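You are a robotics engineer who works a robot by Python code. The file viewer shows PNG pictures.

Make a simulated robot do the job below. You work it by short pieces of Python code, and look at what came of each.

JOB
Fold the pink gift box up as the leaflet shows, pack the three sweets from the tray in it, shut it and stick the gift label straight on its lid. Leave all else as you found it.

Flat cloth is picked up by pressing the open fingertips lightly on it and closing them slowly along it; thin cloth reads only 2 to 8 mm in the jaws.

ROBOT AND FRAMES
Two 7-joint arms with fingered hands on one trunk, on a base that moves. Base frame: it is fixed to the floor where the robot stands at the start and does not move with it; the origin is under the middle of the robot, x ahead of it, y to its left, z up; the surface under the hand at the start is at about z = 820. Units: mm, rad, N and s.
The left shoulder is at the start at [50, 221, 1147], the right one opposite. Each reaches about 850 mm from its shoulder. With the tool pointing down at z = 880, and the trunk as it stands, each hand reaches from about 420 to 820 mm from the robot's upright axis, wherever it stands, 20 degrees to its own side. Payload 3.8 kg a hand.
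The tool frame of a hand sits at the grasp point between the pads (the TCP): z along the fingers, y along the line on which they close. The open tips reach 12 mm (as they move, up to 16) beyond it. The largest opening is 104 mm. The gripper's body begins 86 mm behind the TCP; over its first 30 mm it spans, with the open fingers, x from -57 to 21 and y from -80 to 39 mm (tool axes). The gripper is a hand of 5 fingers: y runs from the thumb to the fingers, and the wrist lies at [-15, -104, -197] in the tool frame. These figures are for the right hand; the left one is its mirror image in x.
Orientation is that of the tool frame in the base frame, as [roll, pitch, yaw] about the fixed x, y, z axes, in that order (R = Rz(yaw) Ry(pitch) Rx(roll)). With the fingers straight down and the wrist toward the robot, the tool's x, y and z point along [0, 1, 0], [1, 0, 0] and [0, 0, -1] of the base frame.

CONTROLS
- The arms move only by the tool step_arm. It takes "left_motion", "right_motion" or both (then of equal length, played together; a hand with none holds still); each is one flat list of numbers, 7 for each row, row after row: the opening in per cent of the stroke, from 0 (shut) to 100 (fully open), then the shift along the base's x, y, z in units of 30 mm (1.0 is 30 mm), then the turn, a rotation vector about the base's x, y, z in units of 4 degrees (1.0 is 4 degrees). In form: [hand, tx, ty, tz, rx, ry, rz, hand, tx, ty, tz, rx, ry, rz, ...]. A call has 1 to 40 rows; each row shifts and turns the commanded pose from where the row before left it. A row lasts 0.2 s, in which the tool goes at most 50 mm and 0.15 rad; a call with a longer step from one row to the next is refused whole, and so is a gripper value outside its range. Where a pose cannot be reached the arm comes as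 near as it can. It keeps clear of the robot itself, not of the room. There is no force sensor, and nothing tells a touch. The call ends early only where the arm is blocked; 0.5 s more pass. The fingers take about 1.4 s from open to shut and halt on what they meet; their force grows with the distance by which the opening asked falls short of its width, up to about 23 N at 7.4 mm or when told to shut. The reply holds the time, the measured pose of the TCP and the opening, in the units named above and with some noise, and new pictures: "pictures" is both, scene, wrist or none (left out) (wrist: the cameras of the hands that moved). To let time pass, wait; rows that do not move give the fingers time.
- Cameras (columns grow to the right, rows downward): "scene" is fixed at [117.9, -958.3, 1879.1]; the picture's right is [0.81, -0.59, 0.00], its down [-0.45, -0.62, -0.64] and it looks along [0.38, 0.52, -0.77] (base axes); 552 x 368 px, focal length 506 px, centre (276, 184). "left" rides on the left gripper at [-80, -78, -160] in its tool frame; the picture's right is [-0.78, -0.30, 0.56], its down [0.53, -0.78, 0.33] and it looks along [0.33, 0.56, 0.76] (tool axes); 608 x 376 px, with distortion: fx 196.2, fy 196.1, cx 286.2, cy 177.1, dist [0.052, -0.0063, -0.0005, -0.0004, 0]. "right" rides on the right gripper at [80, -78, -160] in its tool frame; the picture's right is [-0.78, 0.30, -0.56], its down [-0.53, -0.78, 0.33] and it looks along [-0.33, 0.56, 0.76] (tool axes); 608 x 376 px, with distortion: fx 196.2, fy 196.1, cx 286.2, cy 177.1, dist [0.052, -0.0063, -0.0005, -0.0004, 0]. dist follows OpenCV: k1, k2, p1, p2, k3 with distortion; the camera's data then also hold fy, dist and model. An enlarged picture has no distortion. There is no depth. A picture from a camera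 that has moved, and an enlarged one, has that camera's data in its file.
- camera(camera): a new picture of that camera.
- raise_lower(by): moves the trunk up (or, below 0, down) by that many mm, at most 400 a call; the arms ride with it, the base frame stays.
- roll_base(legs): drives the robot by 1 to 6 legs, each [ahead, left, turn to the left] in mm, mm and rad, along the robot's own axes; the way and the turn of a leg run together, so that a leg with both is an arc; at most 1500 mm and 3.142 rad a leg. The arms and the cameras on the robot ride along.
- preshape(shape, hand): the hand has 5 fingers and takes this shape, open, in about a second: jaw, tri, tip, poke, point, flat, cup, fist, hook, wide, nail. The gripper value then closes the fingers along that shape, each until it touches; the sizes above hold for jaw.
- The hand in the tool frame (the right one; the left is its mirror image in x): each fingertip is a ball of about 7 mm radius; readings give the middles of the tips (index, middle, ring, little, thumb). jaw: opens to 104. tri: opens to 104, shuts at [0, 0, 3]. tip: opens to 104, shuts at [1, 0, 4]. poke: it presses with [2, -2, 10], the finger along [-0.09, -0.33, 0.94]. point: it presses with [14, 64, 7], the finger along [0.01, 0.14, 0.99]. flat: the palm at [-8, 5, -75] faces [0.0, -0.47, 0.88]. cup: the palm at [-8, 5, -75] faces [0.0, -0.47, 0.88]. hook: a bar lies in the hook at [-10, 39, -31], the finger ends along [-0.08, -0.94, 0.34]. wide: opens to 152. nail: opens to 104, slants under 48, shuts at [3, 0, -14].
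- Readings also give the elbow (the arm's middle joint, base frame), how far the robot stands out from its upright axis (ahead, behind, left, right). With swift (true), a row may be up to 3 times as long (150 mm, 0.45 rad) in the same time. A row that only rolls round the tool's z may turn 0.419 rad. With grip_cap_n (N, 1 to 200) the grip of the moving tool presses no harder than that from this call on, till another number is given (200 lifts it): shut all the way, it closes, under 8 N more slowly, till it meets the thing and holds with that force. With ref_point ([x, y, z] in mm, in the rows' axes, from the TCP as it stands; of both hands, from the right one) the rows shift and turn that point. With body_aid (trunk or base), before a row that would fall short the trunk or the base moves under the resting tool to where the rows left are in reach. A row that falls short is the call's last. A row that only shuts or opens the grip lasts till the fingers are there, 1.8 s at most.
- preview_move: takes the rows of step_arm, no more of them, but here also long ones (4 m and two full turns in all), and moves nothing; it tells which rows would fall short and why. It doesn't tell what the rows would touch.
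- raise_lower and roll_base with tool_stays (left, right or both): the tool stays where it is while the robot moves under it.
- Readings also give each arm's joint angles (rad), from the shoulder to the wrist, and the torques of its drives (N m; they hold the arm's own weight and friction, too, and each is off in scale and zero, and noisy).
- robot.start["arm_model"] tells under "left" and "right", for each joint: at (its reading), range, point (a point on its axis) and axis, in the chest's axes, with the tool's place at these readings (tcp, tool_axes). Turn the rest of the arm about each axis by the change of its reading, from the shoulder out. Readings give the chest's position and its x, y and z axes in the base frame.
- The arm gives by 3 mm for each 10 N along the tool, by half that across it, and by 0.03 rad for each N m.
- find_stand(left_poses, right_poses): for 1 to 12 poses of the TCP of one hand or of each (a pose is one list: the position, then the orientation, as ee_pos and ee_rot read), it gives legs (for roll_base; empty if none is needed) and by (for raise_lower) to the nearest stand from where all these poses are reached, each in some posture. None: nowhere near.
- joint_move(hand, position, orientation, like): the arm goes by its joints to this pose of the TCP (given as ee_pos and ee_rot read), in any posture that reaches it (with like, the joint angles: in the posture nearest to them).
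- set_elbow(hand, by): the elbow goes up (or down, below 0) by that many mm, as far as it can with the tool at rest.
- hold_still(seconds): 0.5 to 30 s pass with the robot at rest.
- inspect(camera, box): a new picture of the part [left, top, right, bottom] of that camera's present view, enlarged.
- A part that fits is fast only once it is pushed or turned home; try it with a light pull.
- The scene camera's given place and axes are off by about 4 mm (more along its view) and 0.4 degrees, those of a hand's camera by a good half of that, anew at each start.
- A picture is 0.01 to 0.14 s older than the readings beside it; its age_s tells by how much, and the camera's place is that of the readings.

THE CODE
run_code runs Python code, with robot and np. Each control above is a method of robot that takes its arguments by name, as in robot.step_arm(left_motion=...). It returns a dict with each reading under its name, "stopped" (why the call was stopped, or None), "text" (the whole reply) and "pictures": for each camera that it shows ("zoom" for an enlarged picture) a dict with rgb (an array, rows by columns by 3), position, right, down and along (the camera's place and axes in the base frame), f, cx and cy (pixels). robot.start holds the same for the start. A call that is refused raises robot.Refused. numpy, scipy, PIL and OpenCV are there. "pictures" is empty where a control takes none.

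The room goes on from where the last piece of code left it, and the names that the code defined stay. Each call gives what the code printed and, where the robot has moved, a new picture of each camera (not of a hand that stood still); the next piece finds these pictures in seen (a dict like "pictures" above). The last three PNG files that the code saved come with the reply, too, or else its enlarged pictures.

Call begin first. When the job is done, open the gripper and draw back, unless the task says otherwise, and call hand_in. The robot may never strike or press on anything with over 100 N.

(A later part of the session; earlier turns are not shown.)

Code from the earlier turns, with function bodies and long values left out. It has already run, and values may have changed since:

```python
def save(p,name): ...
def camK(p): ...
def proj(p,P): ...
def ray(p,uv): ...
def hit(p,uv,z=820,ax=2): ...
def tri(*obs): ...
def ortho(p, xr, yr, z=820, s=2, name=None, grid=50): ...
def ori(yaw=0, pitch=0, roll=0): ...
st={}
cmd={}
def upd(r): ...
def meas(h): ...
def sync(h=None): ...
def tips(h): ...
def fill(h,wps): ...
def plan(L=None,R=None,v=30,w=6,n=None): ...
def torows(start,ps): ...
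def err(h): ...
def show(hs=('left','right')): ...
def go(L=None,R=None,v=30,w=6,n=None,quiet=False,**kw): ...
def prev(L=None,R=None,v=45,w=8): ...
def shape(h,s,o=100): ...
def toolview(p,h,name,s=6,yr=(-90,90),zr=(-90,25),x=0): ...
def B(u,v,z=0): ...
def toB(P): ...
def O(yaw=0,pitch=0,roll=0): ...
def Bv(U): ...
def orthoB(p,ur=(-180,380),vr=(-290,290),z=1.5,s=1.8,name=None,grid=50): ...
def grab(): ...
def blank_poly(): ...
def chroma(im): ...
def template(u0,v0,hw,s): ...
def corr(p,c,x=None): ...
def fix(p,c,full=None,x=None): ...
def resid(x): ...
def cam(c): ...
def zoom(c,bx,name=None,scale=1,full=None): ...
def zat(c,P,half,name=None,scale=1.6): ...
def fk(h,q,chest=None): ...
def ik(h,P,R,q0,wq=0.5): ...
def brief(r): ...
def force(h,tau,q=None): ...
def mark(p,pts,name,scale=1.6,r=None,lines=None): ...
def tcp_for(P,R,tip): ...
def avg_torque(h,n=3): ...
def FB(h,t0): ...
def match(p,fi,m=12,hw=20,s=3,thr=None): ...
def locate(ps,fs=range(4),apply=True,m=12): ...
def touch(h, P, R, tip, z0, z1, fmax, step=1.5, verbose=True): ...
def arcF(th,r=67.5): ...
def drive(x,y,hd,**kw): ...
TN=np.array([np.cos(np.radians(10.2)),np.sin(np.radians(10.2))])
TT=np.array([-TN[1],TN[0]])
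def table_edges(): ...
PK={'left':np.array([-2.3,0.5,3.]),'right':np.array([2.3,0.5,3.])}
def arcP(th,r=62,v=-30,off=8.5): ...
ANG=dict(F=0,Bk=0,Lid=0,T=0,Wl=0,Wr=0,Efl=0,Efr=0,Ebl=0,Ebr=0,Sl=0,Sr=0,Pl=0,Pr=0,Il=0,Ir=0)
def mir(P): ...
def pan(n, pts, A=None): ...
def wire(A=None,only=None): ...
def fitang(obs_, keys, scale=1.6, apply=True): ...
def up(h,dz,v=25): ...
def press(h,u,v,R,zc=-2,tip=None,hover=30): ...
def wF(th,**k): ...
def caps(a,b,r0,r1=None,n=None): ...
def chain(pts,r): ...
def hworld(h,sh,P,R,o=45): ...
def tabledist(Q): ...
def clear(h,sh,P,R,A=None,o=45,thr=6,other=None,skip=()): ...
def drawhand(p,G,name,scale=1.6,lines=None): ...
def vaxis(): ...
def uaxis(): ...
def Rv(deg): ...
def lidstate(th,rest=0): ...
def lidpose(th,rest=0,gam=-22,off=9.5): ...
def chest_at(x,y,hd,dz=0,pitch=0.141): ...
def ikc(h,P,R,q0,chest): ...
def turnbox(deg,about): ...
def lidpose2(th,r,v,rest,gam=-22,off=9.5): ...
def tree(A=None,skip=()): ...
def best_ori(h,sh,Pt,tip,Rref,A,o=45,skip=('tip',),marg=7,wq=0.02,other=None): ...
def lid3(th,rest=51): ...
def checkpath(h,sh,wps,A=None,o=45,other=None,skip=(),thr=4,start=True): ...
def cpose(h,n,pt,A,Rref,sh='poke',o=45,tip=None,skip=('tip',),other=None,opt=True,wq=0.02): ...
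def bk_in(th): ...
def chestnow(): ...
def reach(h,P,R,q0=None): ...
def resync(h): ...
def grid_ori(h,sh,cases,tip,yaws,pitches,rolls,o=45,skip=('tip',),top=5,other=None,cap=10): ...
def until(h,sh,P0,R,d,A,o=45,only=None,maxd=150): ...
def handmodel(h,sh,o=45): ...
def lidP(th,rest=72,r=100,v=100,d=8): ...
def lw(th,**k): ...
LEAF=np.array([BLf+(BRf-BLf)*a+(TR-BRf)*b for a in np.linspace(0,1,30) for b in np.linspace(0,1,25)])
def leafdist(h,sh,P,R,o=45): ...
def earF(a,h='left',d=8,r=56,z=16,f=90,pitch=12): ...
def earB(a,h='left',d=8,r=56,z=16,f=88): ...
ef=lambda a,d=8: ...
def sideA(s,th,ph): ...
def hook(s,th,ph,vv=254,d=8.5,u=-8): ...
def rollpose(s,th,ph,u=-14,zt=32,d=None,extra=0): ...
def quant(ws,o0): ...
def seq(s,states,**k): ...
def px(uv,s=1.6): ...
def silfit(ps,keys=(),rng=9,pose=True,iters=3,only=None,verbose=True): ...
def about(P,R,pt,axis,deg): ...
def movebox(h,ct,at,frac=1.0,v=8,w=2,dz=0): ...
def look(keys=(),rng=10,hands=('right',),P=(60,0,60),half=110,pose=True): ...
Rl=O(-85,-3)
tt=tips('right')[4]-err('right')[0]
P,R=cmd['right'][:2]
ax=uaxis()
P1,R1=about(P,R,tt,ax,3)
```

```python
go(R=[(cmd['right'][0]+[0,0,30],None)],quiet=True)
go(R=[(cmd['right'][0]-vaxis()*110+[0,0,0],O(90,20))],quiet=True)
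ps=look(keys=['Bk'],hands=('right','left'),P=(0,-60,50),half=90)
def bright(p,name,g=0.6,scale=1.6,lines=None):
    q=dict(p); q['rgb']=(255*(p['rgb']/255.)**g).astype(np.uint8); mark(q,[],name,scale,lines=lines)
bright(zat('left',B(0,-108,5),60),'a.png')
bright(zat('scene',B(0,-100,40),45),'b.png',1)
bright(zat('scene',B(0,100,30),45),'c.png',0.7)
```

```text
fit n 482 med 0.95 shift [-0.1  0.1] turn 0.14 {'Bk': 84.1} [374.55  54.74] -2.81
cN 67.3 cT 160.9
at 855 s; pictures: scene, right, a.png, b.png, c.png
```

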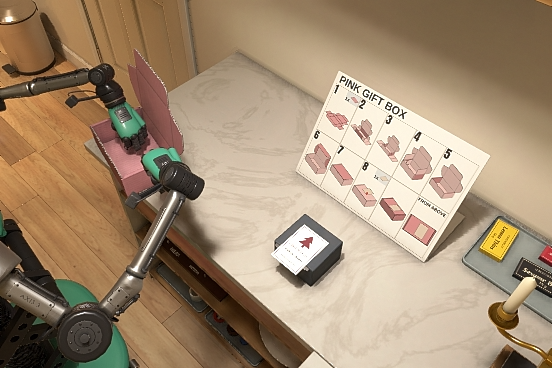

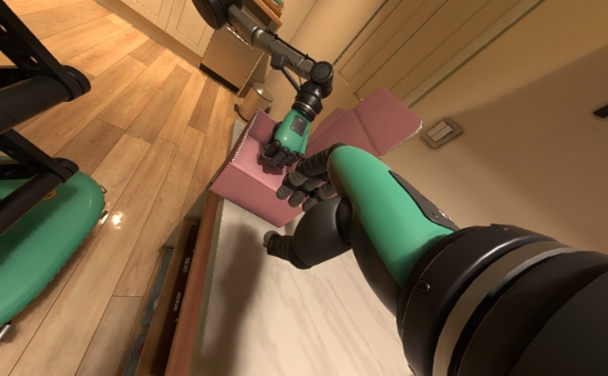

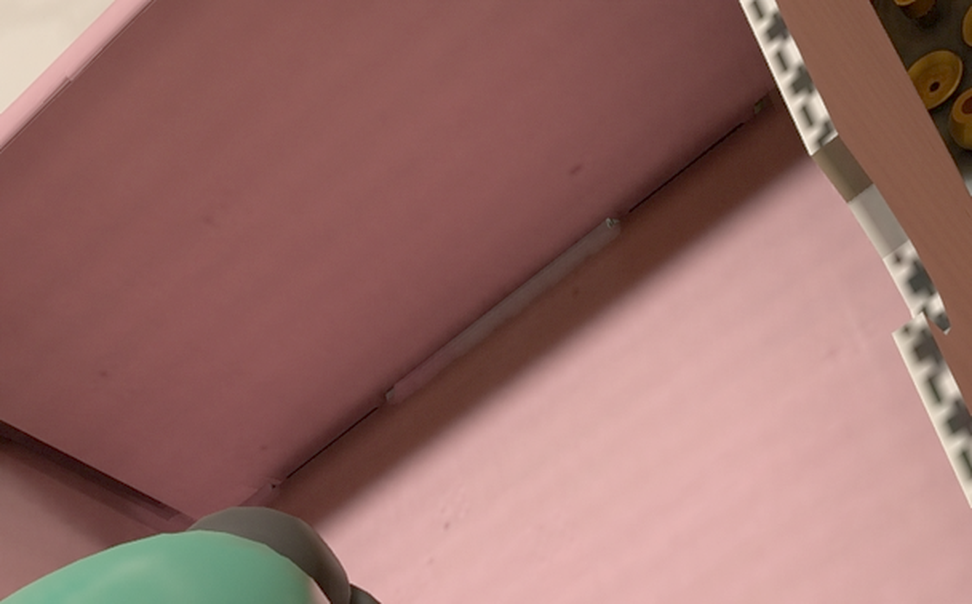

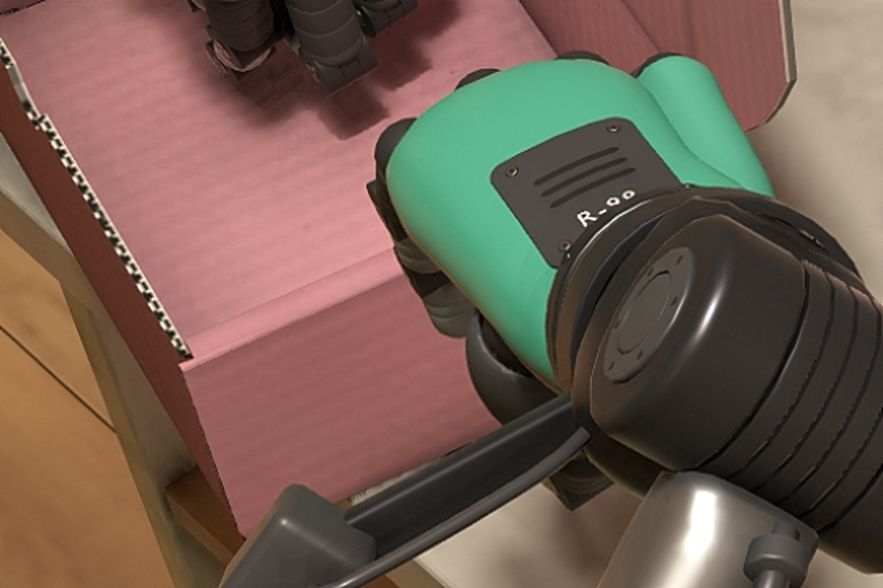

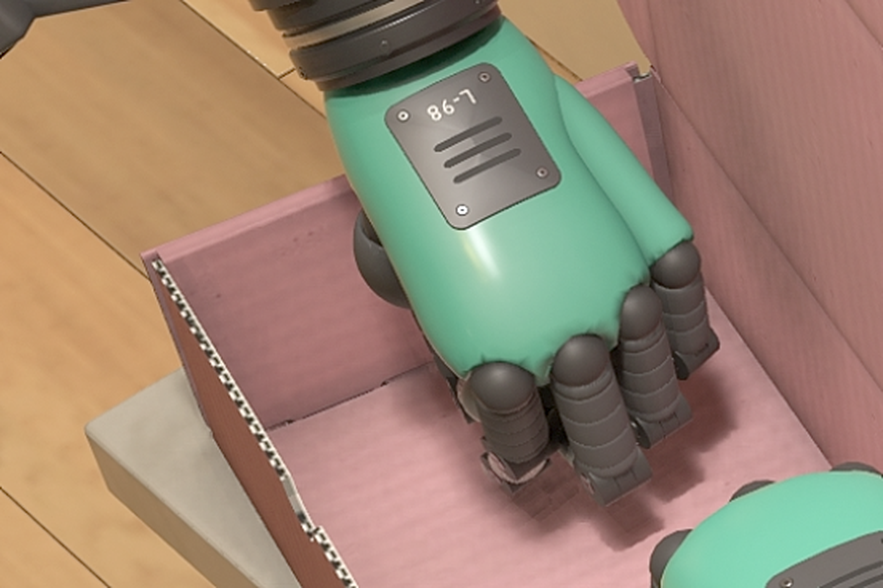

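```python
go(R=[(cmd['right'][0]-vaxis()*40+[0,0,20],None)],quiet=True)
go(L=[(tcp_for(B(-8,40,30),Rl,PK['left']),Rl)],v=8,quiet=True)
Rv=O(-85,12)
go(L=[(tcp_for(B(-8,30,60),Rl,PK['left']),Rl),(tcp_for(B(-8,10,75),Rv,PK['left']),Rv)],quiet=True)
ps=look(keys=['Bk'],hands=('right','left'),P=(0,-60,50),half=90)
zl=zat('left',B(-10,-108,20),60); bright(zl,'a.png',lines=wire(only=['Ir','Pr']))
go(L=[(tcp_for(B(-8,40,130),Rv,PK['left']),Rv),(tcp_for(B(-20,190,150),Rv,PK['left']),Rv)],quiet=True)
shape('right','poke',45)
Rr=O(85,12)
go(R=[(tcp_for(B(-8,-150,130),Rr,PK['right']),Rr),(tcp_for(B(-8,-30,120),Rr,PK['right']),Rr),(tcp_for(B(-8,-10,75),Rr,PK['right']),Rr)],quiet=True)
zr=zat('right',B(-10,108,20),60); bright(zr,'b.png',lines=wire(only=['Il','Pl']))
```

```text
fit n 532 med 0.9 shift [-0. -0.] turn -0.06 {'Bk': 84.0} [374.98  46.22] -3.0
cN 66.2 cT 169.3
at 871 s; pictures: scene, right, left, c.png, a.png, b.png
```

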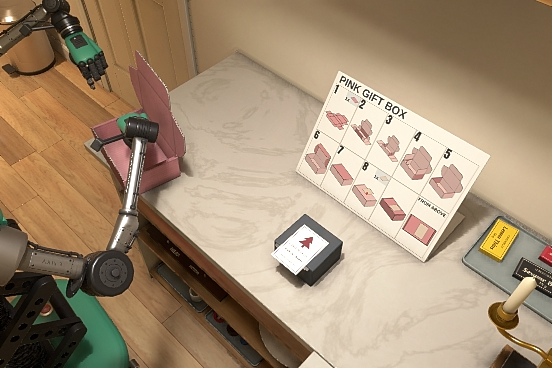

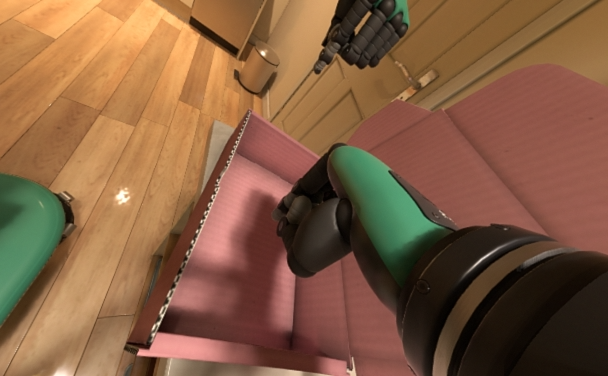

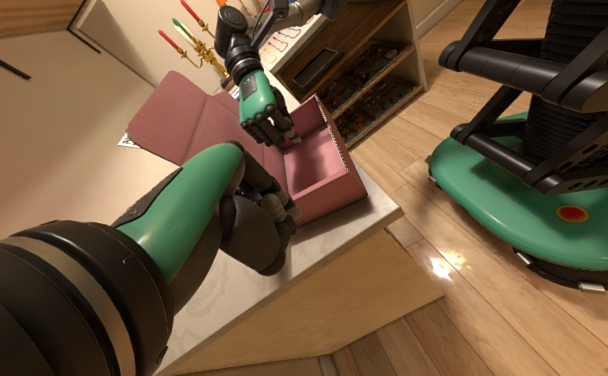

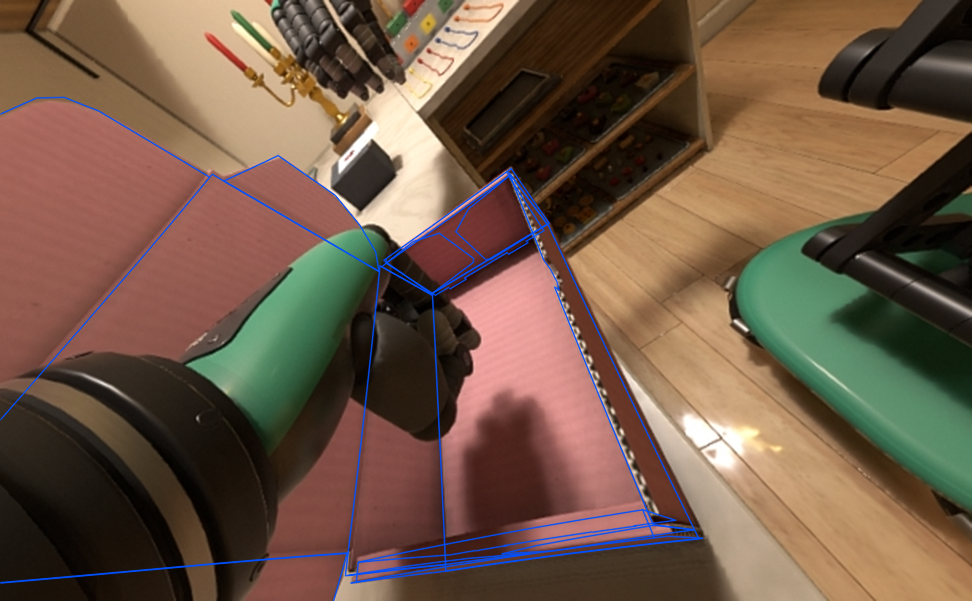

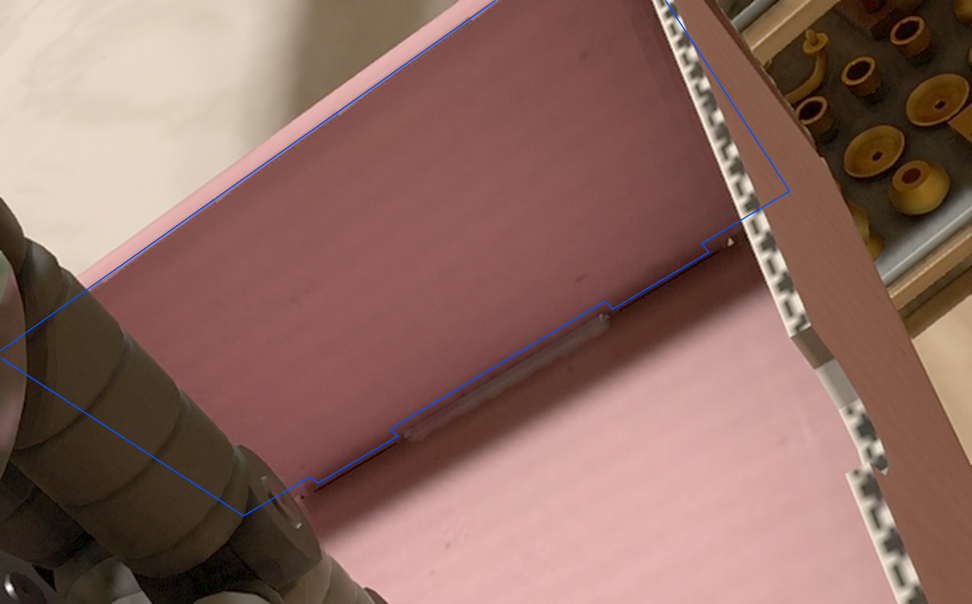

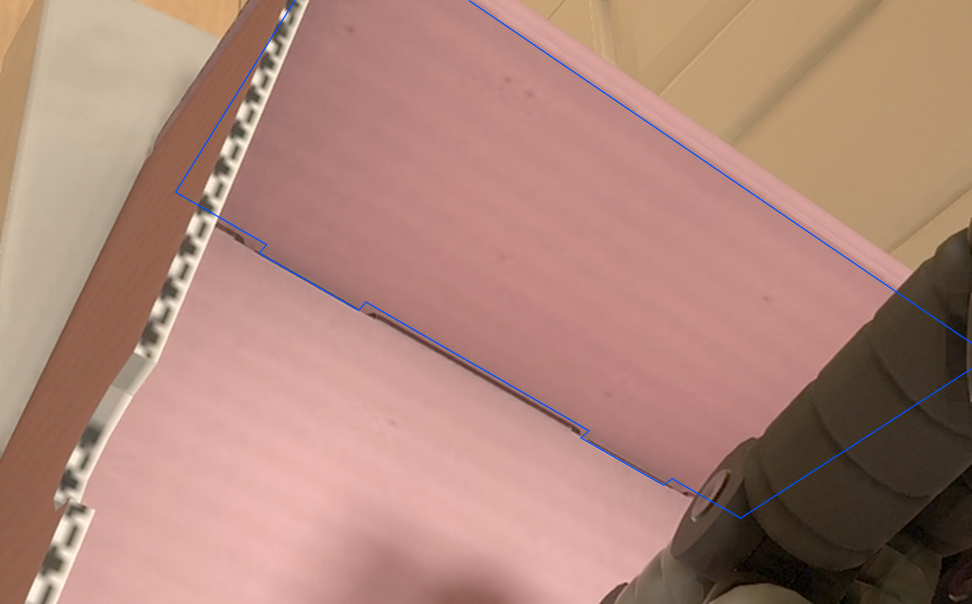

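```python
print(st['stands out'])
go(R=[(tcp_for(B(-8,-40,130),Rr,PK['right']),Rr),(tcp_for(B(-12,-112,130),O(90,0),[0,0,3.5]),O(90,0))],quiet=True)
shape('right','jaw',32)
ps=look(keys=['Bk'],hands=('right','left'))
Rq=O(90,0)
go(R=[(tcp_for(B(-12,-113,90),Rq,[0,0,3.5]),Rq),(tcp_for(B(-12,-113,42),Rq,[0,0,3.5]),Rq)],v=15,quiet=True)
go(R=[(None,None,0)],quiet=True,grip_cap_n=10); upd(robot.hold_still(seconds=0.5)); show(['right'])
ct=TN[:2]*(311+115)+TT[:2]*(148.4-250); at=10.2
movebox('right',ct,at,0.5)
ps=look()
```

```text
[577.0, 381.0, 491.0, 413.0]
fit n 622 med 0.69 shift [-0.2  0.2] turn -0.04 {'Bk': 83.8} [374.93  46.48] -2.98
cN 66.2 cT 169.0
right pos [356.7 -64.7 865.7] err [-0.37  1.04  2.2 ] rot err [ 0.05  0.23 -0.15] w 6.1
right pos [ 400.1 -101.3  864.1] err [-1.13  1.27  0.6 ] rot err [ 0.02  0.17 -0.25] w 4.3
fit n 373 med 0.85 shift [0.  0.2] turn -0.03 {} [411.05   8.68] 0.45
cN 95.1 cT 212.6
at 881 s; pictures: scene, right, c.png, a.png, b.png
```

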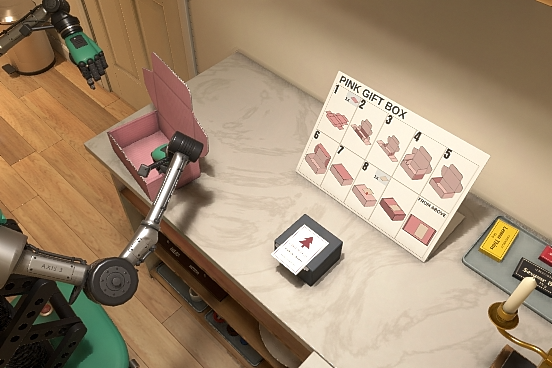

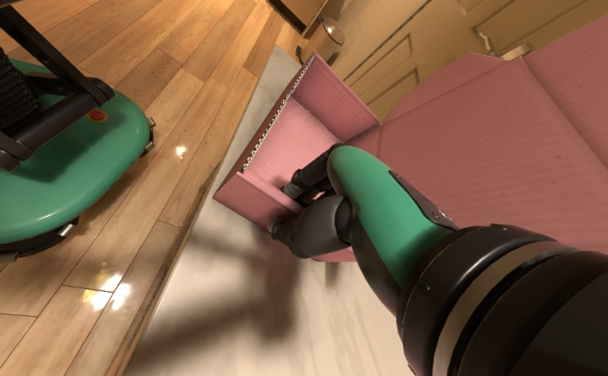

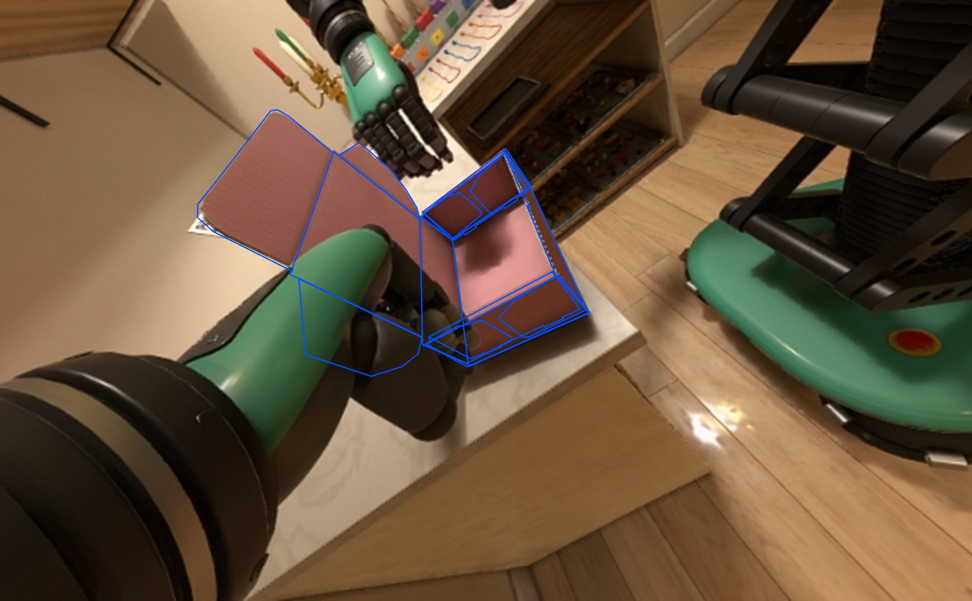

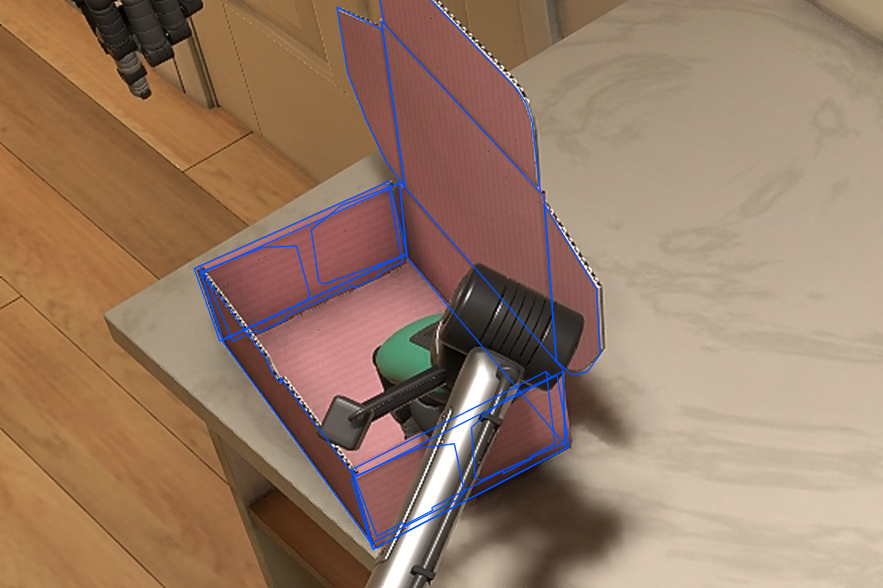

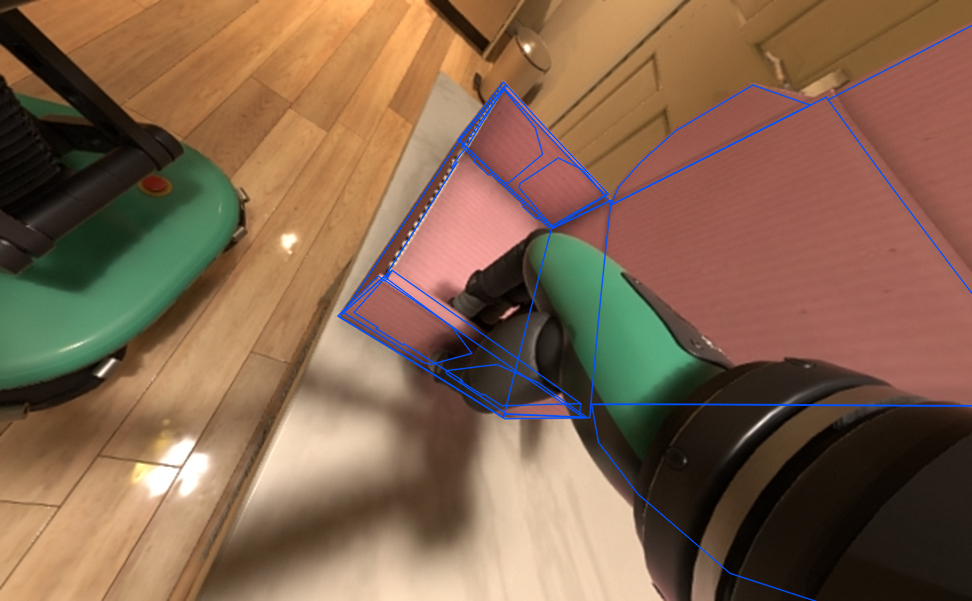

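```python
movebox('right',ct,at,1.0)
go(R=[(None,None,30)],quiet=True); up('right',100)
go(R=[(cmd['right'][0]-vaxis()*90-uaxis()*20+[0,0,30],None)],quiet=True)
ps=look(keys=['Bk','Lid'],hands=('right','left'))
zt=zoom('scene',[432,200,552,280],'c.png',1.6)
```

```text
right pos [ 446.8 -135.1  864.1] err [0.38 0.76 0.6 ] rot err [ 0.16  0.21 -0.09] w 5.3
fit n 649 med 0.73 shift [-0.1  0.2] turn 0.02 {'Bk': 83.3, 'Lid': 3.1} [440.5  -22.67] 9.26
cN 118.5 cT 248.7
at 887 s; pictures: scene, right, a.png, b.png, c.png
```

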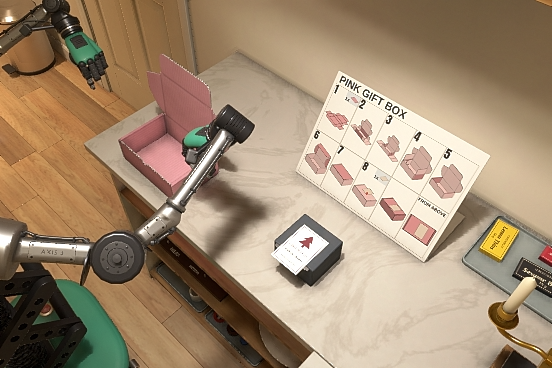

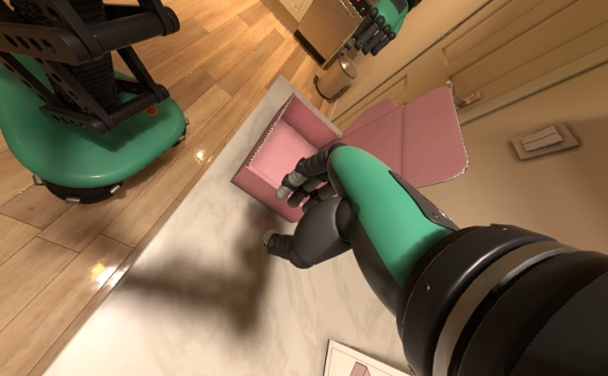

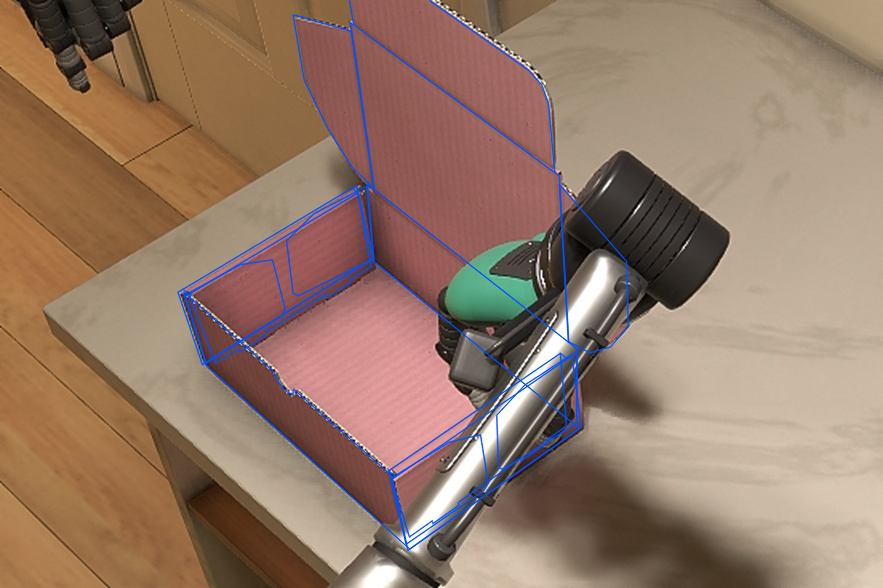

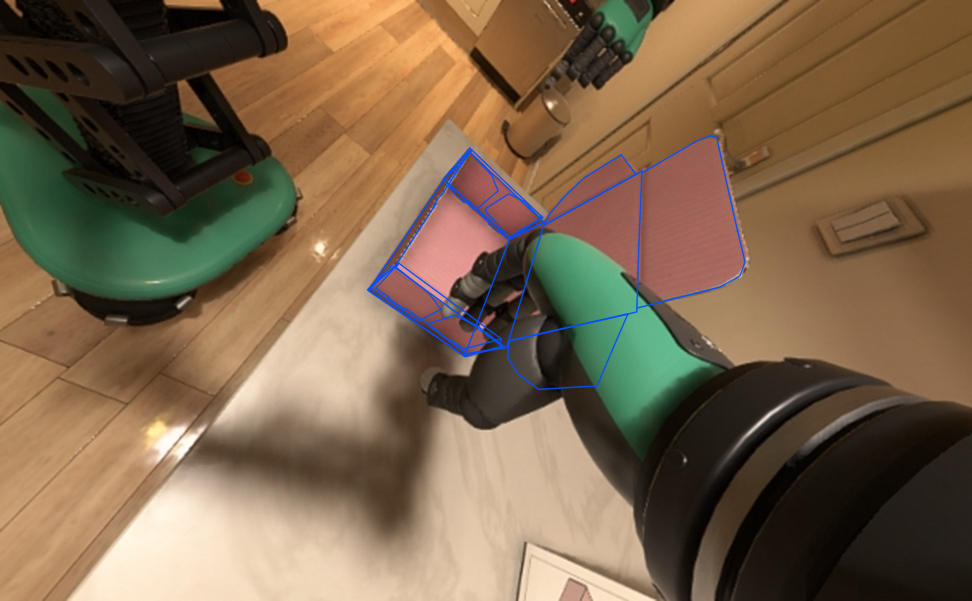

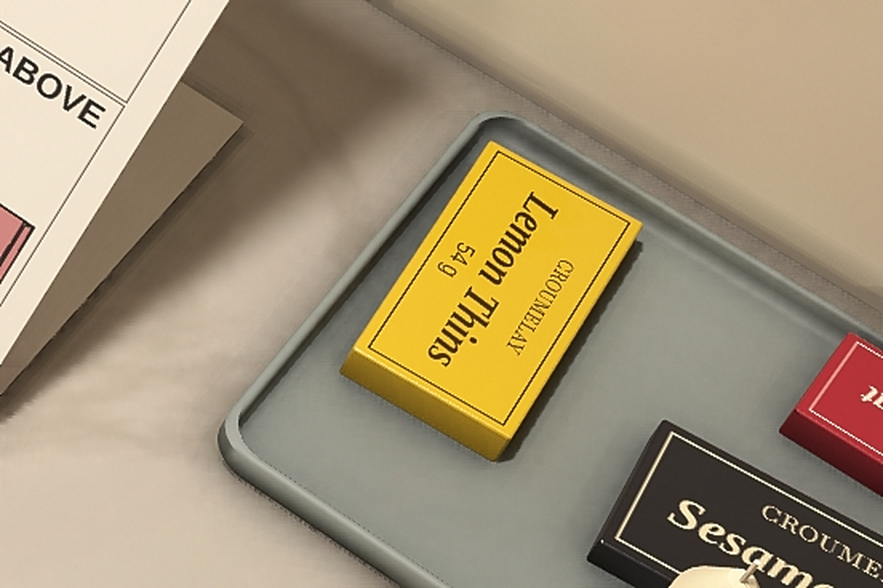

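```python
print(st['right_joint angles'], st['left_joint angles'])
print({k:(np.round(v['range'],2).tolist()) for k,v in enumerate(robot.start['arm_model']['right']['joints'])} if 'joints' in robot.start['arm_model']['right'] else robot.start['arm_model']['right'])
print(LEAF)
wp=[(np.array([430,-330,1010.]),ori(60,20)),(np.array([470,-380,1040.]),ori(0,35))]
prev(R=wp)
```

```text
[1.299, 0.735, -0.677, 1.196, 1.705, -1.861, -1.269] [0.963, 0.775, -0.452, 1.508, 1.794, -1.667, -1.082]
{'at': [0.2131, 1.01142, 0.89308, 2.06769, 1.25, -1.98339, 0.04485], 'range': [[-1.15192, 2.96706], [-0.40143, 2.56563], [-2.56563, 2.56563], [0.03491, 2.51327], [-2.86234, 2.86234], [-2.00713, 2.00713], [-3.00197, 3.00197]], 'point': [[39.7, -151.9, 0.2], [39.7, -220.9, 0.3], [49.6, -295.2, -45.2], [86.5, -480.7, -128.2], [134.1, -504.3, -33.0], [214.9, -495.2, 174.7], [253.9, -495.2, 135.9]], 'axis': [[0.0, -1.0, 0.0001], [-0.9773, 0.0, -0.2117], [0.1123, -0.8476, -0.5186], [-0.8739, -0.3327, 0.3545], [0.3623, 0.0407, 0.9312], [0.0321, -0.999, 0.0312], [0.7081, 0.0007, -0.7061]], 'slides': [False, False, False, False, False, False, False], 'tcp': [346.0, -480.0, -5.9], 'tool_axes': [[-0.0005, 1.0, 0.0005], [0.9901, 0.0004, 0.1406], [0.1406, 0.0006, -0.9901]]}
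[[ 716.04 -238.69  818.  ]
 [ 722.03 -237.54  829.07]
 [ 728.01 -236.39  840.14]
 ...
 [ 916.92 -634.5  1061.59]
 [ 922.9  -633.35 1072.66]
 [ 928.89 -632.2  1083.73]]
every row is in reach
right fingertips at the last pose, as now bent (base frame): [[491.0, -372.0, 1052.0], [490.0, -388.0, 1051.0], [489.0, -406.0, 1055.0], [484.0, -420.0, 1066.0], [452.0, -378.0, 1026.0]]
at 887 s; pictures: scene
```

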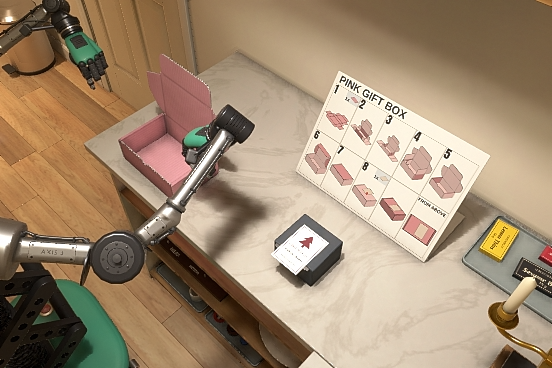

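```python
go(R=wp,quiet=True)
sv1=cam('right'); mark(sv1,[],'a.png')
wp2=[(np.array([560,-480,1060.]),ori(5,45))]
prev(R=wp2); print(leafdist('right','jaw',*wp2[0]))
go(R=wp2,quiet=True)
sv2=cam('right'); mark(sv2,[],'b.png')
```

```text
every row is in reach
right fingertips at the last pose, as now bent (base frame): [[578.0, -471.0, 1075.0], [579.0, -487.0, 1074.0], [578.0, -505.0, 1077.0], [572.0, -520.0, 1087.0], [544.0, -480.0, 1042.0]]
267
at 893 s; pictures: scene, right, a.png, b.png
```

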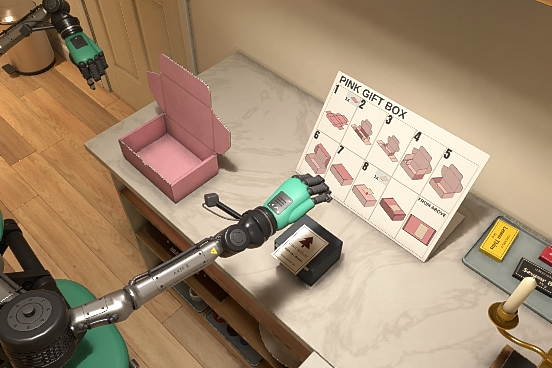

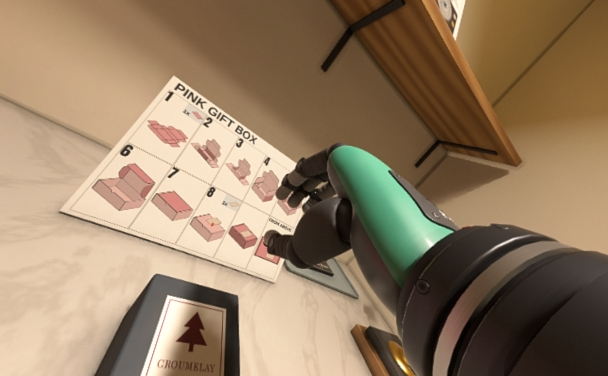

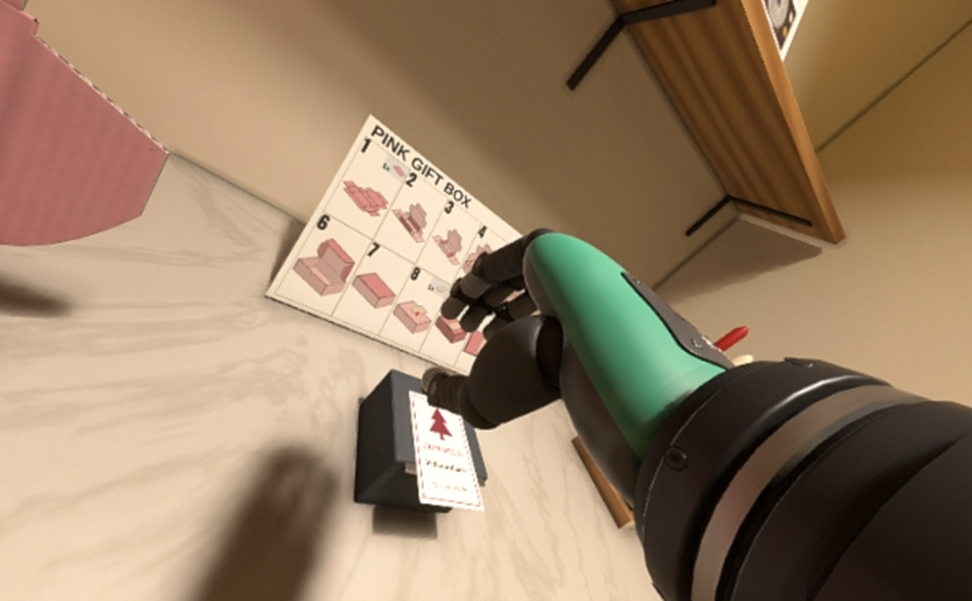

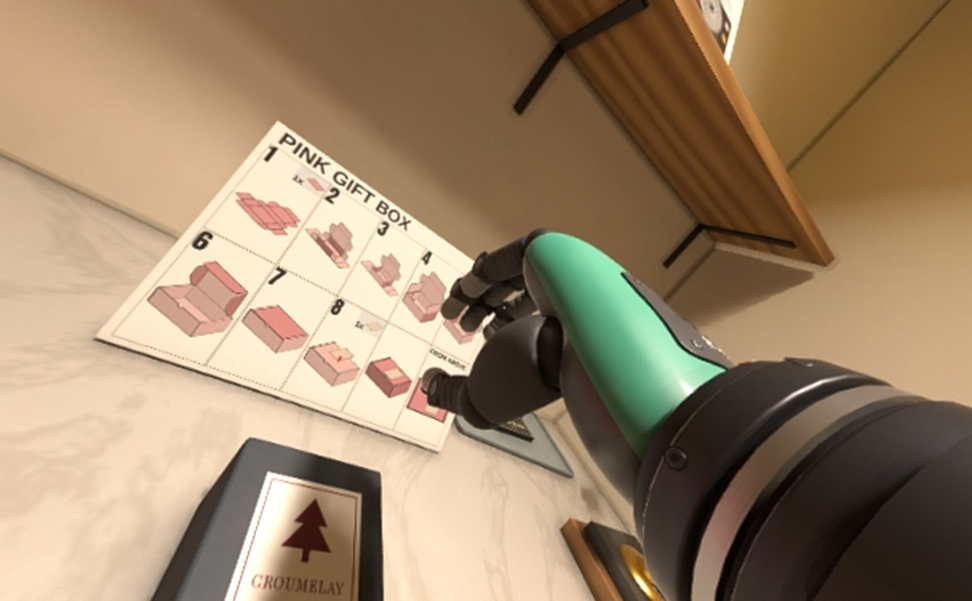

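```python
wp=[(np.array([500,-540,1080.]),ori(-55,40))]
prev(R=wp); go(R=wp,quiet=True)
sv3=cam('right'); mark(sv3,[],'a.png')
wp=[(np.array([330,-520,1130.]),ori(-85,35))]
prev(R=wp); go(R=wp,quiet=True)
sv4=cam('right'); mark(sv4,[],'b.png')
ss=cam('scene'); mark(ss,[],'c.png',scale=2)
```

```text
every row is in reach
right fingertips at the last pose, as now bent (base frame): [[516.0, -552.0, 1093.0], [502.0, -560.0, 1092.0], [486.0, -569.0, 1096.0], [471.0, -572.0, 1106.0], [490.0, -525.0, 1064.0]]
every row is in reach
right fingertips at the last pose, as now bent (base frame): [[337.0, -540.0, 1141.0], [321.0, -540.0, 1140.0], [303.0, -540.0, 1144.0], [288.0, -536.0, 1155.0], [327.0, -501.0, 1115.0]]
at 898 s; pictures: scene, right, a.png, b.png, c.png
```

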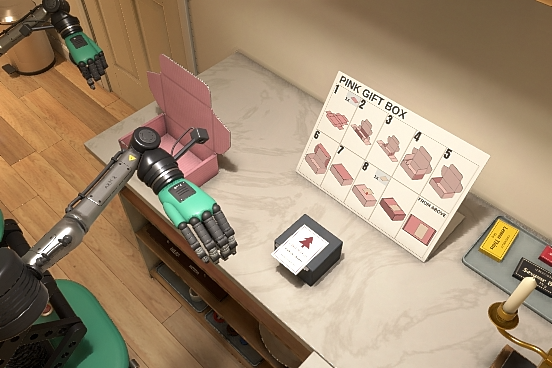

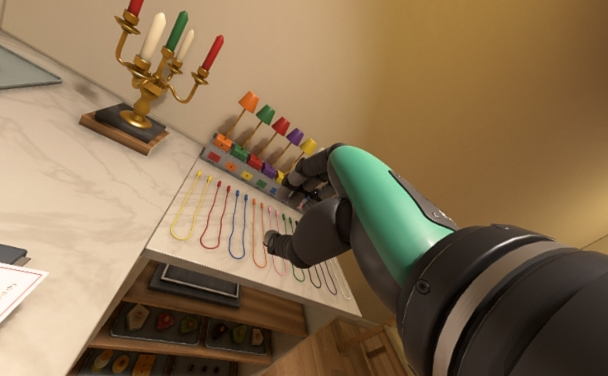

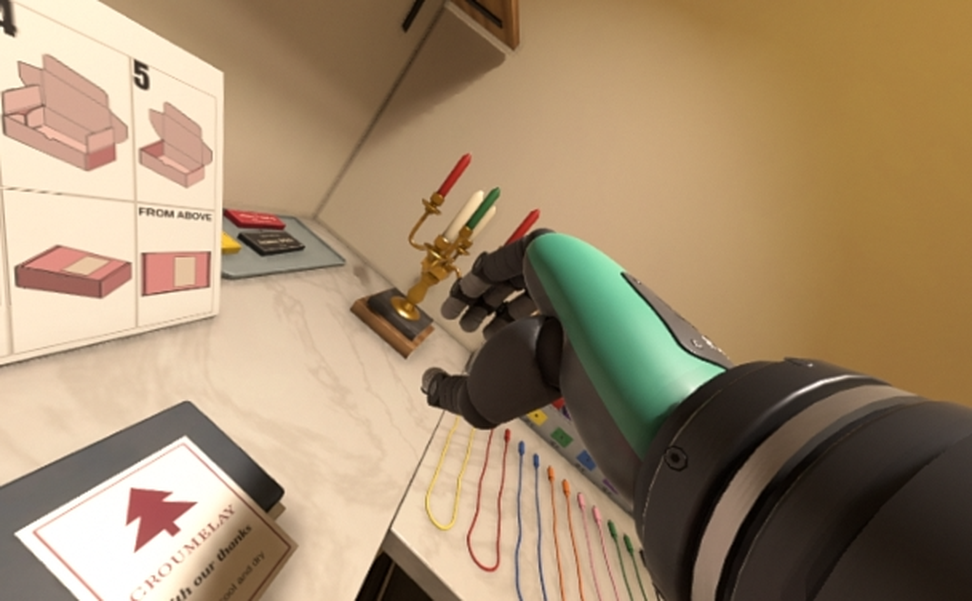

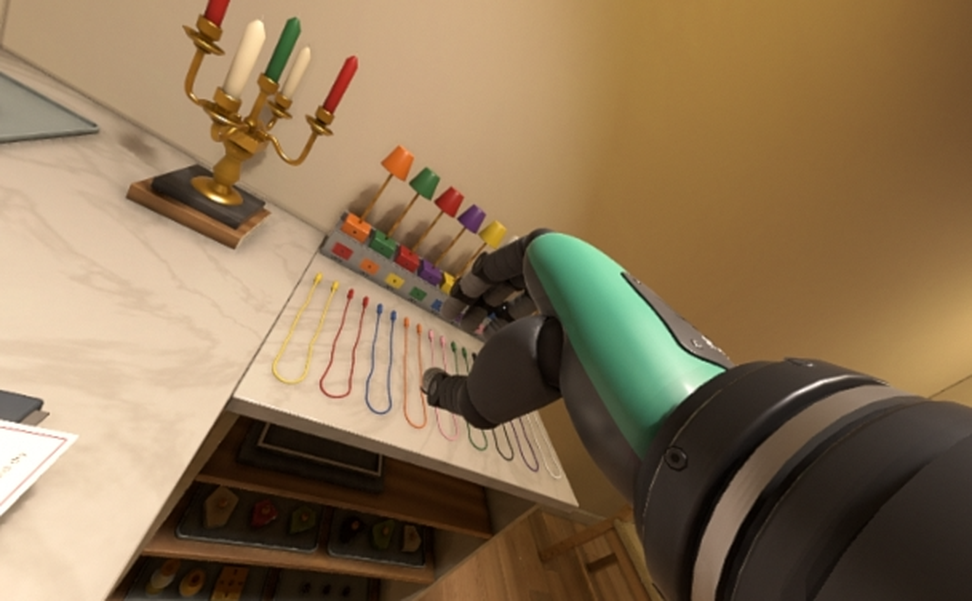

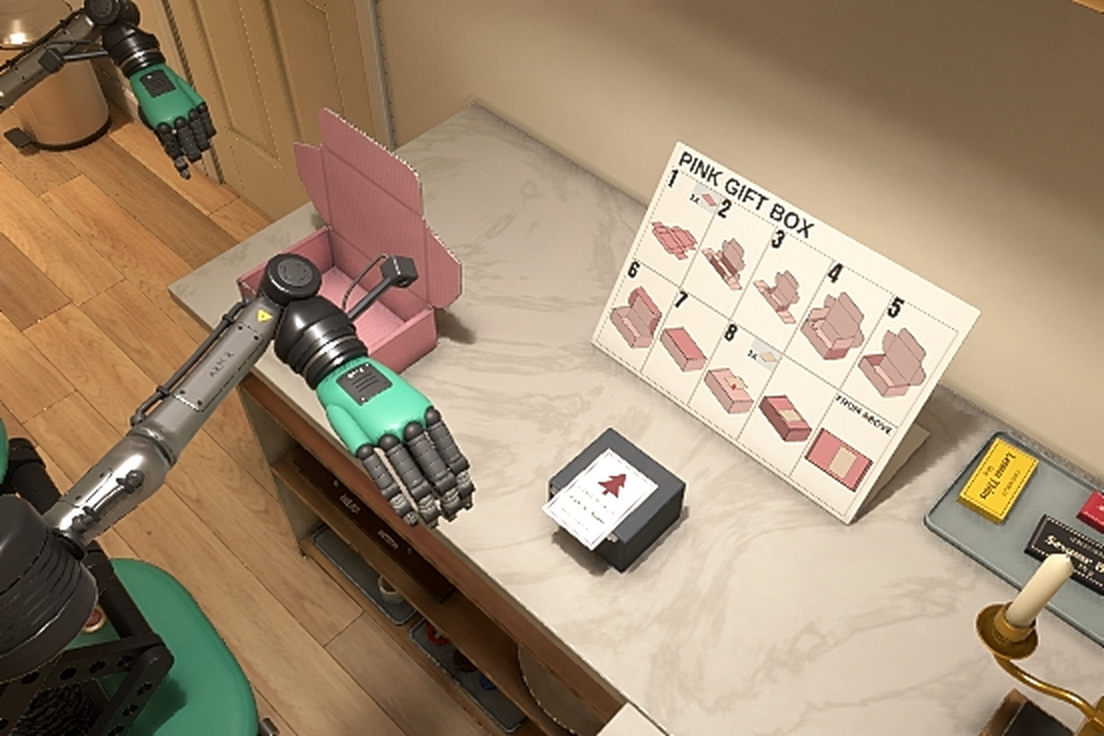

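```python
def NT(P): P=np.asarray(P); return np.round(np.stack([P[...,:2]@TN[:2],P[...,:2]@TT[:2],P[...,2]],-1),0)
def W_(n,t,z): return np.r_[TN[:2]*n+TT[:2]*t,z]
def U(x,y,s=1.6): return ((x+.5)/s-.5,(y+.5)/s-.5)
```

```text
at 898 s; pictures: none, as the robot has not moved
```

```python
T_={
 'cupRedL':[(sv3,U(432,205)),(sv4,U(203,41))],
 'white near tip':[(sv3,U(481,191)),(sv4,U(261,19)),(ss,U(1068,556,2))],
 'white near cup':[(sv4,U(222,108)),(ss,U(1005,632,2))],
 'green':[(sv3,U(498,188)),(sv4,U(296,17))],
 'white far':[(sv3,U(493,206)),(sv4,U(308,46))],
 'redR':[(sv3,U(537,209)),(sv4,U(355,56))],
 'foot':[(sv3,U(405,309)),(sv4,U(217,190))],
 'leafTR':[(sv3,U(223,70)),(ss,U(979,308,2))],
 'leafBR':[(sv3,U(218,314)),(ss,U(848,524,2))],
 'cab corner':[(sv4,U(232,398)),(sv3,U(389,527)),(ss,U(628,702,2))],
 'shelf corner':[(sv1,U(843,240)),(sv2,U(833,260)),(sv3,U(515,48))],
 'bracket1 low':[(sv1,U(570,87)),(sv2,U(517,111))],
 'bracket1 top':[(sv1,U(620,20)),(sv2,U(560,45))],
 'lamp':[(sv4,U(400,150))],
}
for k,o in T_.items():
    if len(o)>1: X,e=tri(*o); print(k,NT(X),e)
print('cab end',NT(hit(sv4,U(578,505),818)))
for k,p,uv,z in [('tray FL',ss,U(924,522,2),830),('tray BL',ss,U(1005,430,2),830),('tray FR',sv3,U(346,264),830),('tray FR',sv4,U(100,130),830),('tray BR',sv3,U(305,217),830),('room corner',sv3,U(315,216),818),('book',sv4,U(127,197),818),('book',sv4,U(235,249),818),('leaf back',ss,U(929,433,2),818)]:
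    print(k,NT(hit(p,uv,z)))
for uv in [(491,141),(642,222),(510,441),(354,349)]: print('yellow',NT(hit(zt,U(*uv),840)))
X,Y,H=st['robot x, y, heading']; print('robot',NT([X,Y,0]))
```

```text
cupRedL [  595. -1077.  1091.] [1.9, 1.9]
white near tip [ 514. -986. 1174.] [2.4, 1.5, 2.1]
white near cup [ 512. -984. 1046.] [2.4, 2.4]
green [  514. -1105.  1202.] [0.7, 0.7]
white far [  523. -1266.  1171.] [0.4, 0.4]
redR [  425. -1120.  1217.] [0.1, 0.1]
foot [  514. -1106.   867.] [1.3, 1.3]
leafTR [ 801. -784. 1087.] [1.4, 1.4]
leafBR [ 655. -787.  823.] [0.2, 0.2]
cab corner [ 310. -738.  814.] [1.9, 2.1, 0.4]
shelf corner [  697. -1235.  1469.] [2.1, 4.0, 5.5]
bracket1 low [ 939. -649. 1349.] [2.0, 2.0]
bracket1 top [ 926. -640. 1468.] [3.1, 3.1]
cab end [-389. -742.  818.]
tray FL [ 716. -852.  830.]
tray BL [ 909. -856.  830.]
tray FR [  714. -1164.   830.]
tray FR [  713. -1166.   830.]
tray BR [  911. -1226.   830.]
room corner [  942. -1313.   818.]
book [  591. -1028.   818.]
book [  433. -1029.   818.]
leaf back [ 847. -786.  818.]
yellow [ 881. -857.  840.]
yellow [ 885. -910.  840.]
yellow [ 776. -920.  840.]
yellow [ 772. -866.  840.]
robot [-123.   10.    0.]
at 898 s; pictures: none, as the robot has not moved
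```

```python
def pose6(P,R): return [float(x) for x in np.r_[P,R.as_euler('xyz')]]
for nm,(n,t) in {'yellow':(828,-888),'black':(770,-1010),'red':(860,-1015)}.items():
    for yaw,pit in [(-20,30),(-20,50)]:
        r=robot.find_stand(right_poses=[pose6(W_(n,t,835),ori(10.2+yaw,pit))])
        print(nm,yaw,pit,r['text'][:300].replace('\n',' | '))
for uv in [(130,560),(215,635),(255,735),(270,730)]:
    for z in (100,200,300):
        P=hit(ss,U(*uv,2),z); d=P[:2]-[X,Y]; print(uv,z,np.round([d@[np.cos(H),np.sin(H)],d@[-np.sin(H),np.cos(H)]]))
print(st['stands out'],st['chest position'],st['chest axes'])
```

```text
yellow -20 30 legs: [[225.0, -450.0, 0.0]] | by: -200.0
yellow -20 50 legs: [[225.0, -375.0, 0.0]] | by: -200.0
black -20 30 legs: [[225.0, -450.0, 0.0]] | by: -200.0
black -20 50 legs: [[225.0, -375.0, 0.0]] | by: -200.0
red -20 30 legs: [[225.0, -450.0, 0.0], [0.0, 0.0, 0.262]] | by: -200.0
red -20 50 legs: [[225.0, -450.0, 0.0], [0.0, 0.0, 0.262]] | by: -200.0
(130, 560) 100 [182. 313.]
(130, 560) 200 [181. 242.]
(130, 560) 300 [180. 170.]
(215, 635) 100 [230.  64.]
(215, 635) 200 [227.   6.]
(215, 635) 300 [223. -51.]
(255, 735) 100 [ 191. -148.]
(255, 735) 200 [ 189. -194.]
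(255, 735) 300 [ 187. -240.]
(270, 730) 100 [ 215. -158.]
(270, 730) 200 [ 212. -203.]
(270, 730) 300 [ 209. -248.]
[578.0, 381.0, 491.0, 580.0] [-112.6, -10.4, 1150.7] [[0.9862, 0.0853, -0.1419], [-0.0861, 0.9963, 0.0002], [0.1414, 0.012, 0.9899]]
at 898 s; pictures: scene
```

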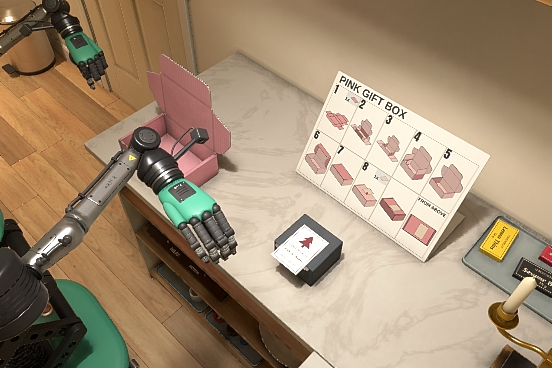

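```python
def RB(a,l,z):
    X,Y,H=st['robot x, y, heading']; return np.array([X+a*np.cos(H)-l*np.sin(H),Y+a*np.sin(H)+l*np.cos(H),z])
def toRB(P):
    X,Y,H=st['robot x, y, heading']; P=np.asarray(P,float); d=P[...,:2]-[X,Y]
    return np.round(np.stack([d@[np.cos(H),np.sin(H)],d@[-np.sin(H),np.cos(H)],P[...,2]],-1))
def hd(): return np.degrees(st['robot x, y, heading'][2])
print(toRB(cmd['left'][0]),toRB(st['left_elbow']),toRB(st['right_elbow']))
wl=[(RB(400,380,990),ori(hd()-30,10)),(RB(260,500,960),ori(hd()+20,10)),(RB(110,540,930),ori(hd()+55,10))]
wr=[(RB(420,-450,1130),ori(hd()-40,35)),(RB(430,-400,1130),ori(hd()-20,40))]
prev(L=wl); prev(R=wr)
```

```text
[509. 206. 971.] [ 226.  419. 1015.] [  88. -485. 1267.]
left hand would fall short: row 16, 17, 18, 19, 20 (row 16: joint 4 at its end (1 is at the shoulder); short by 16.0 mm and 0.07 rad; the last pose is in reach with the trunk moved by 100.0 mm; with body_aid the robot looks for a place from which the rows are in reach)
left fingertips at the last pose, as now bent (base frame): [[-60.0, 536.0, 927.0], [-76.0, 529.0, 975.0], [-92.0, 533.0, 982.0], [-104.0, 538.0, 988.0], [-62.0, 523.0, 969.0]]
right hand would fall short: row 8, 9, 10 (row 8: joint 4 at its end (1 is at the shoulder); short by 17.0 mm and 0.105 rad; the last pose is in reach with the trunk moved by -100.0 mm; with body_aid the robot looks for a place from which the rows are in reach)
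right fingertips at the last pose, as now bent (base frame): [[361.0, -371.0, 1143.0], [356.0, -387.0, 1142.0], [349.0, -404.0, 1146.0], [340.0, -416.0, 1156.0], [324.0, -368.0, 1113.0]]
at 898 s; pictures: scene
```

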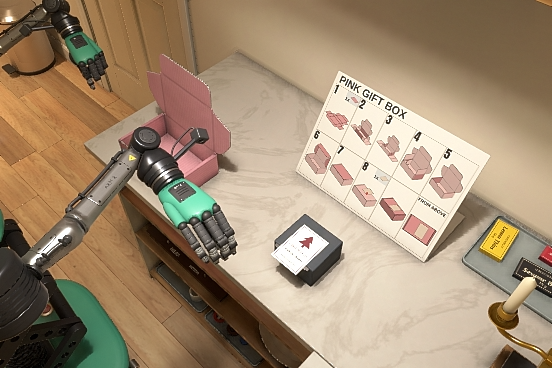

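```python
wl=[(RB(420,420,970),ori(hd()-30,10)),(RB(270,570,900),ori(hd()+20,15)),(RB(80,600,850),ori(hd()+65,20))]
wr=[(RB(470,-450,1130),ori(hd()-40,35)),(RB(540,-420,1130),ori(hd()-20,45))]
prev(L=wl); prev(R=wr)
print([NT(w[0]) for w in wl+wr])
```

```text
every row is in reach
left fingertips at the last pose, as now bent (base frame): [[-95.0, 594.0, 847.0], [-113.0, 577.0, 893.0], [-130.0, 577.0, 899.0], [-143.0, 578.0, 904.0], [-98.0, 575.0, 887.0]]
every row is in reach
right fingertips at the last pose, as now bent (base frame): [[471.0, -382.0, 1144.0], [466.0, -397.0, 1144.0], [459.0, -414.0, 1147.0], [449.0, -425.0, 1157.0], [436.0, -379.0, 1112.0]]
[array([334., 390., 970.]), array([198., 553., 900.]), array([ 12., 601., 850.]), array([ 305., -481., 1130.]), array([ 377., -457., 1130.])]
at 898 s; pictures: scene
```

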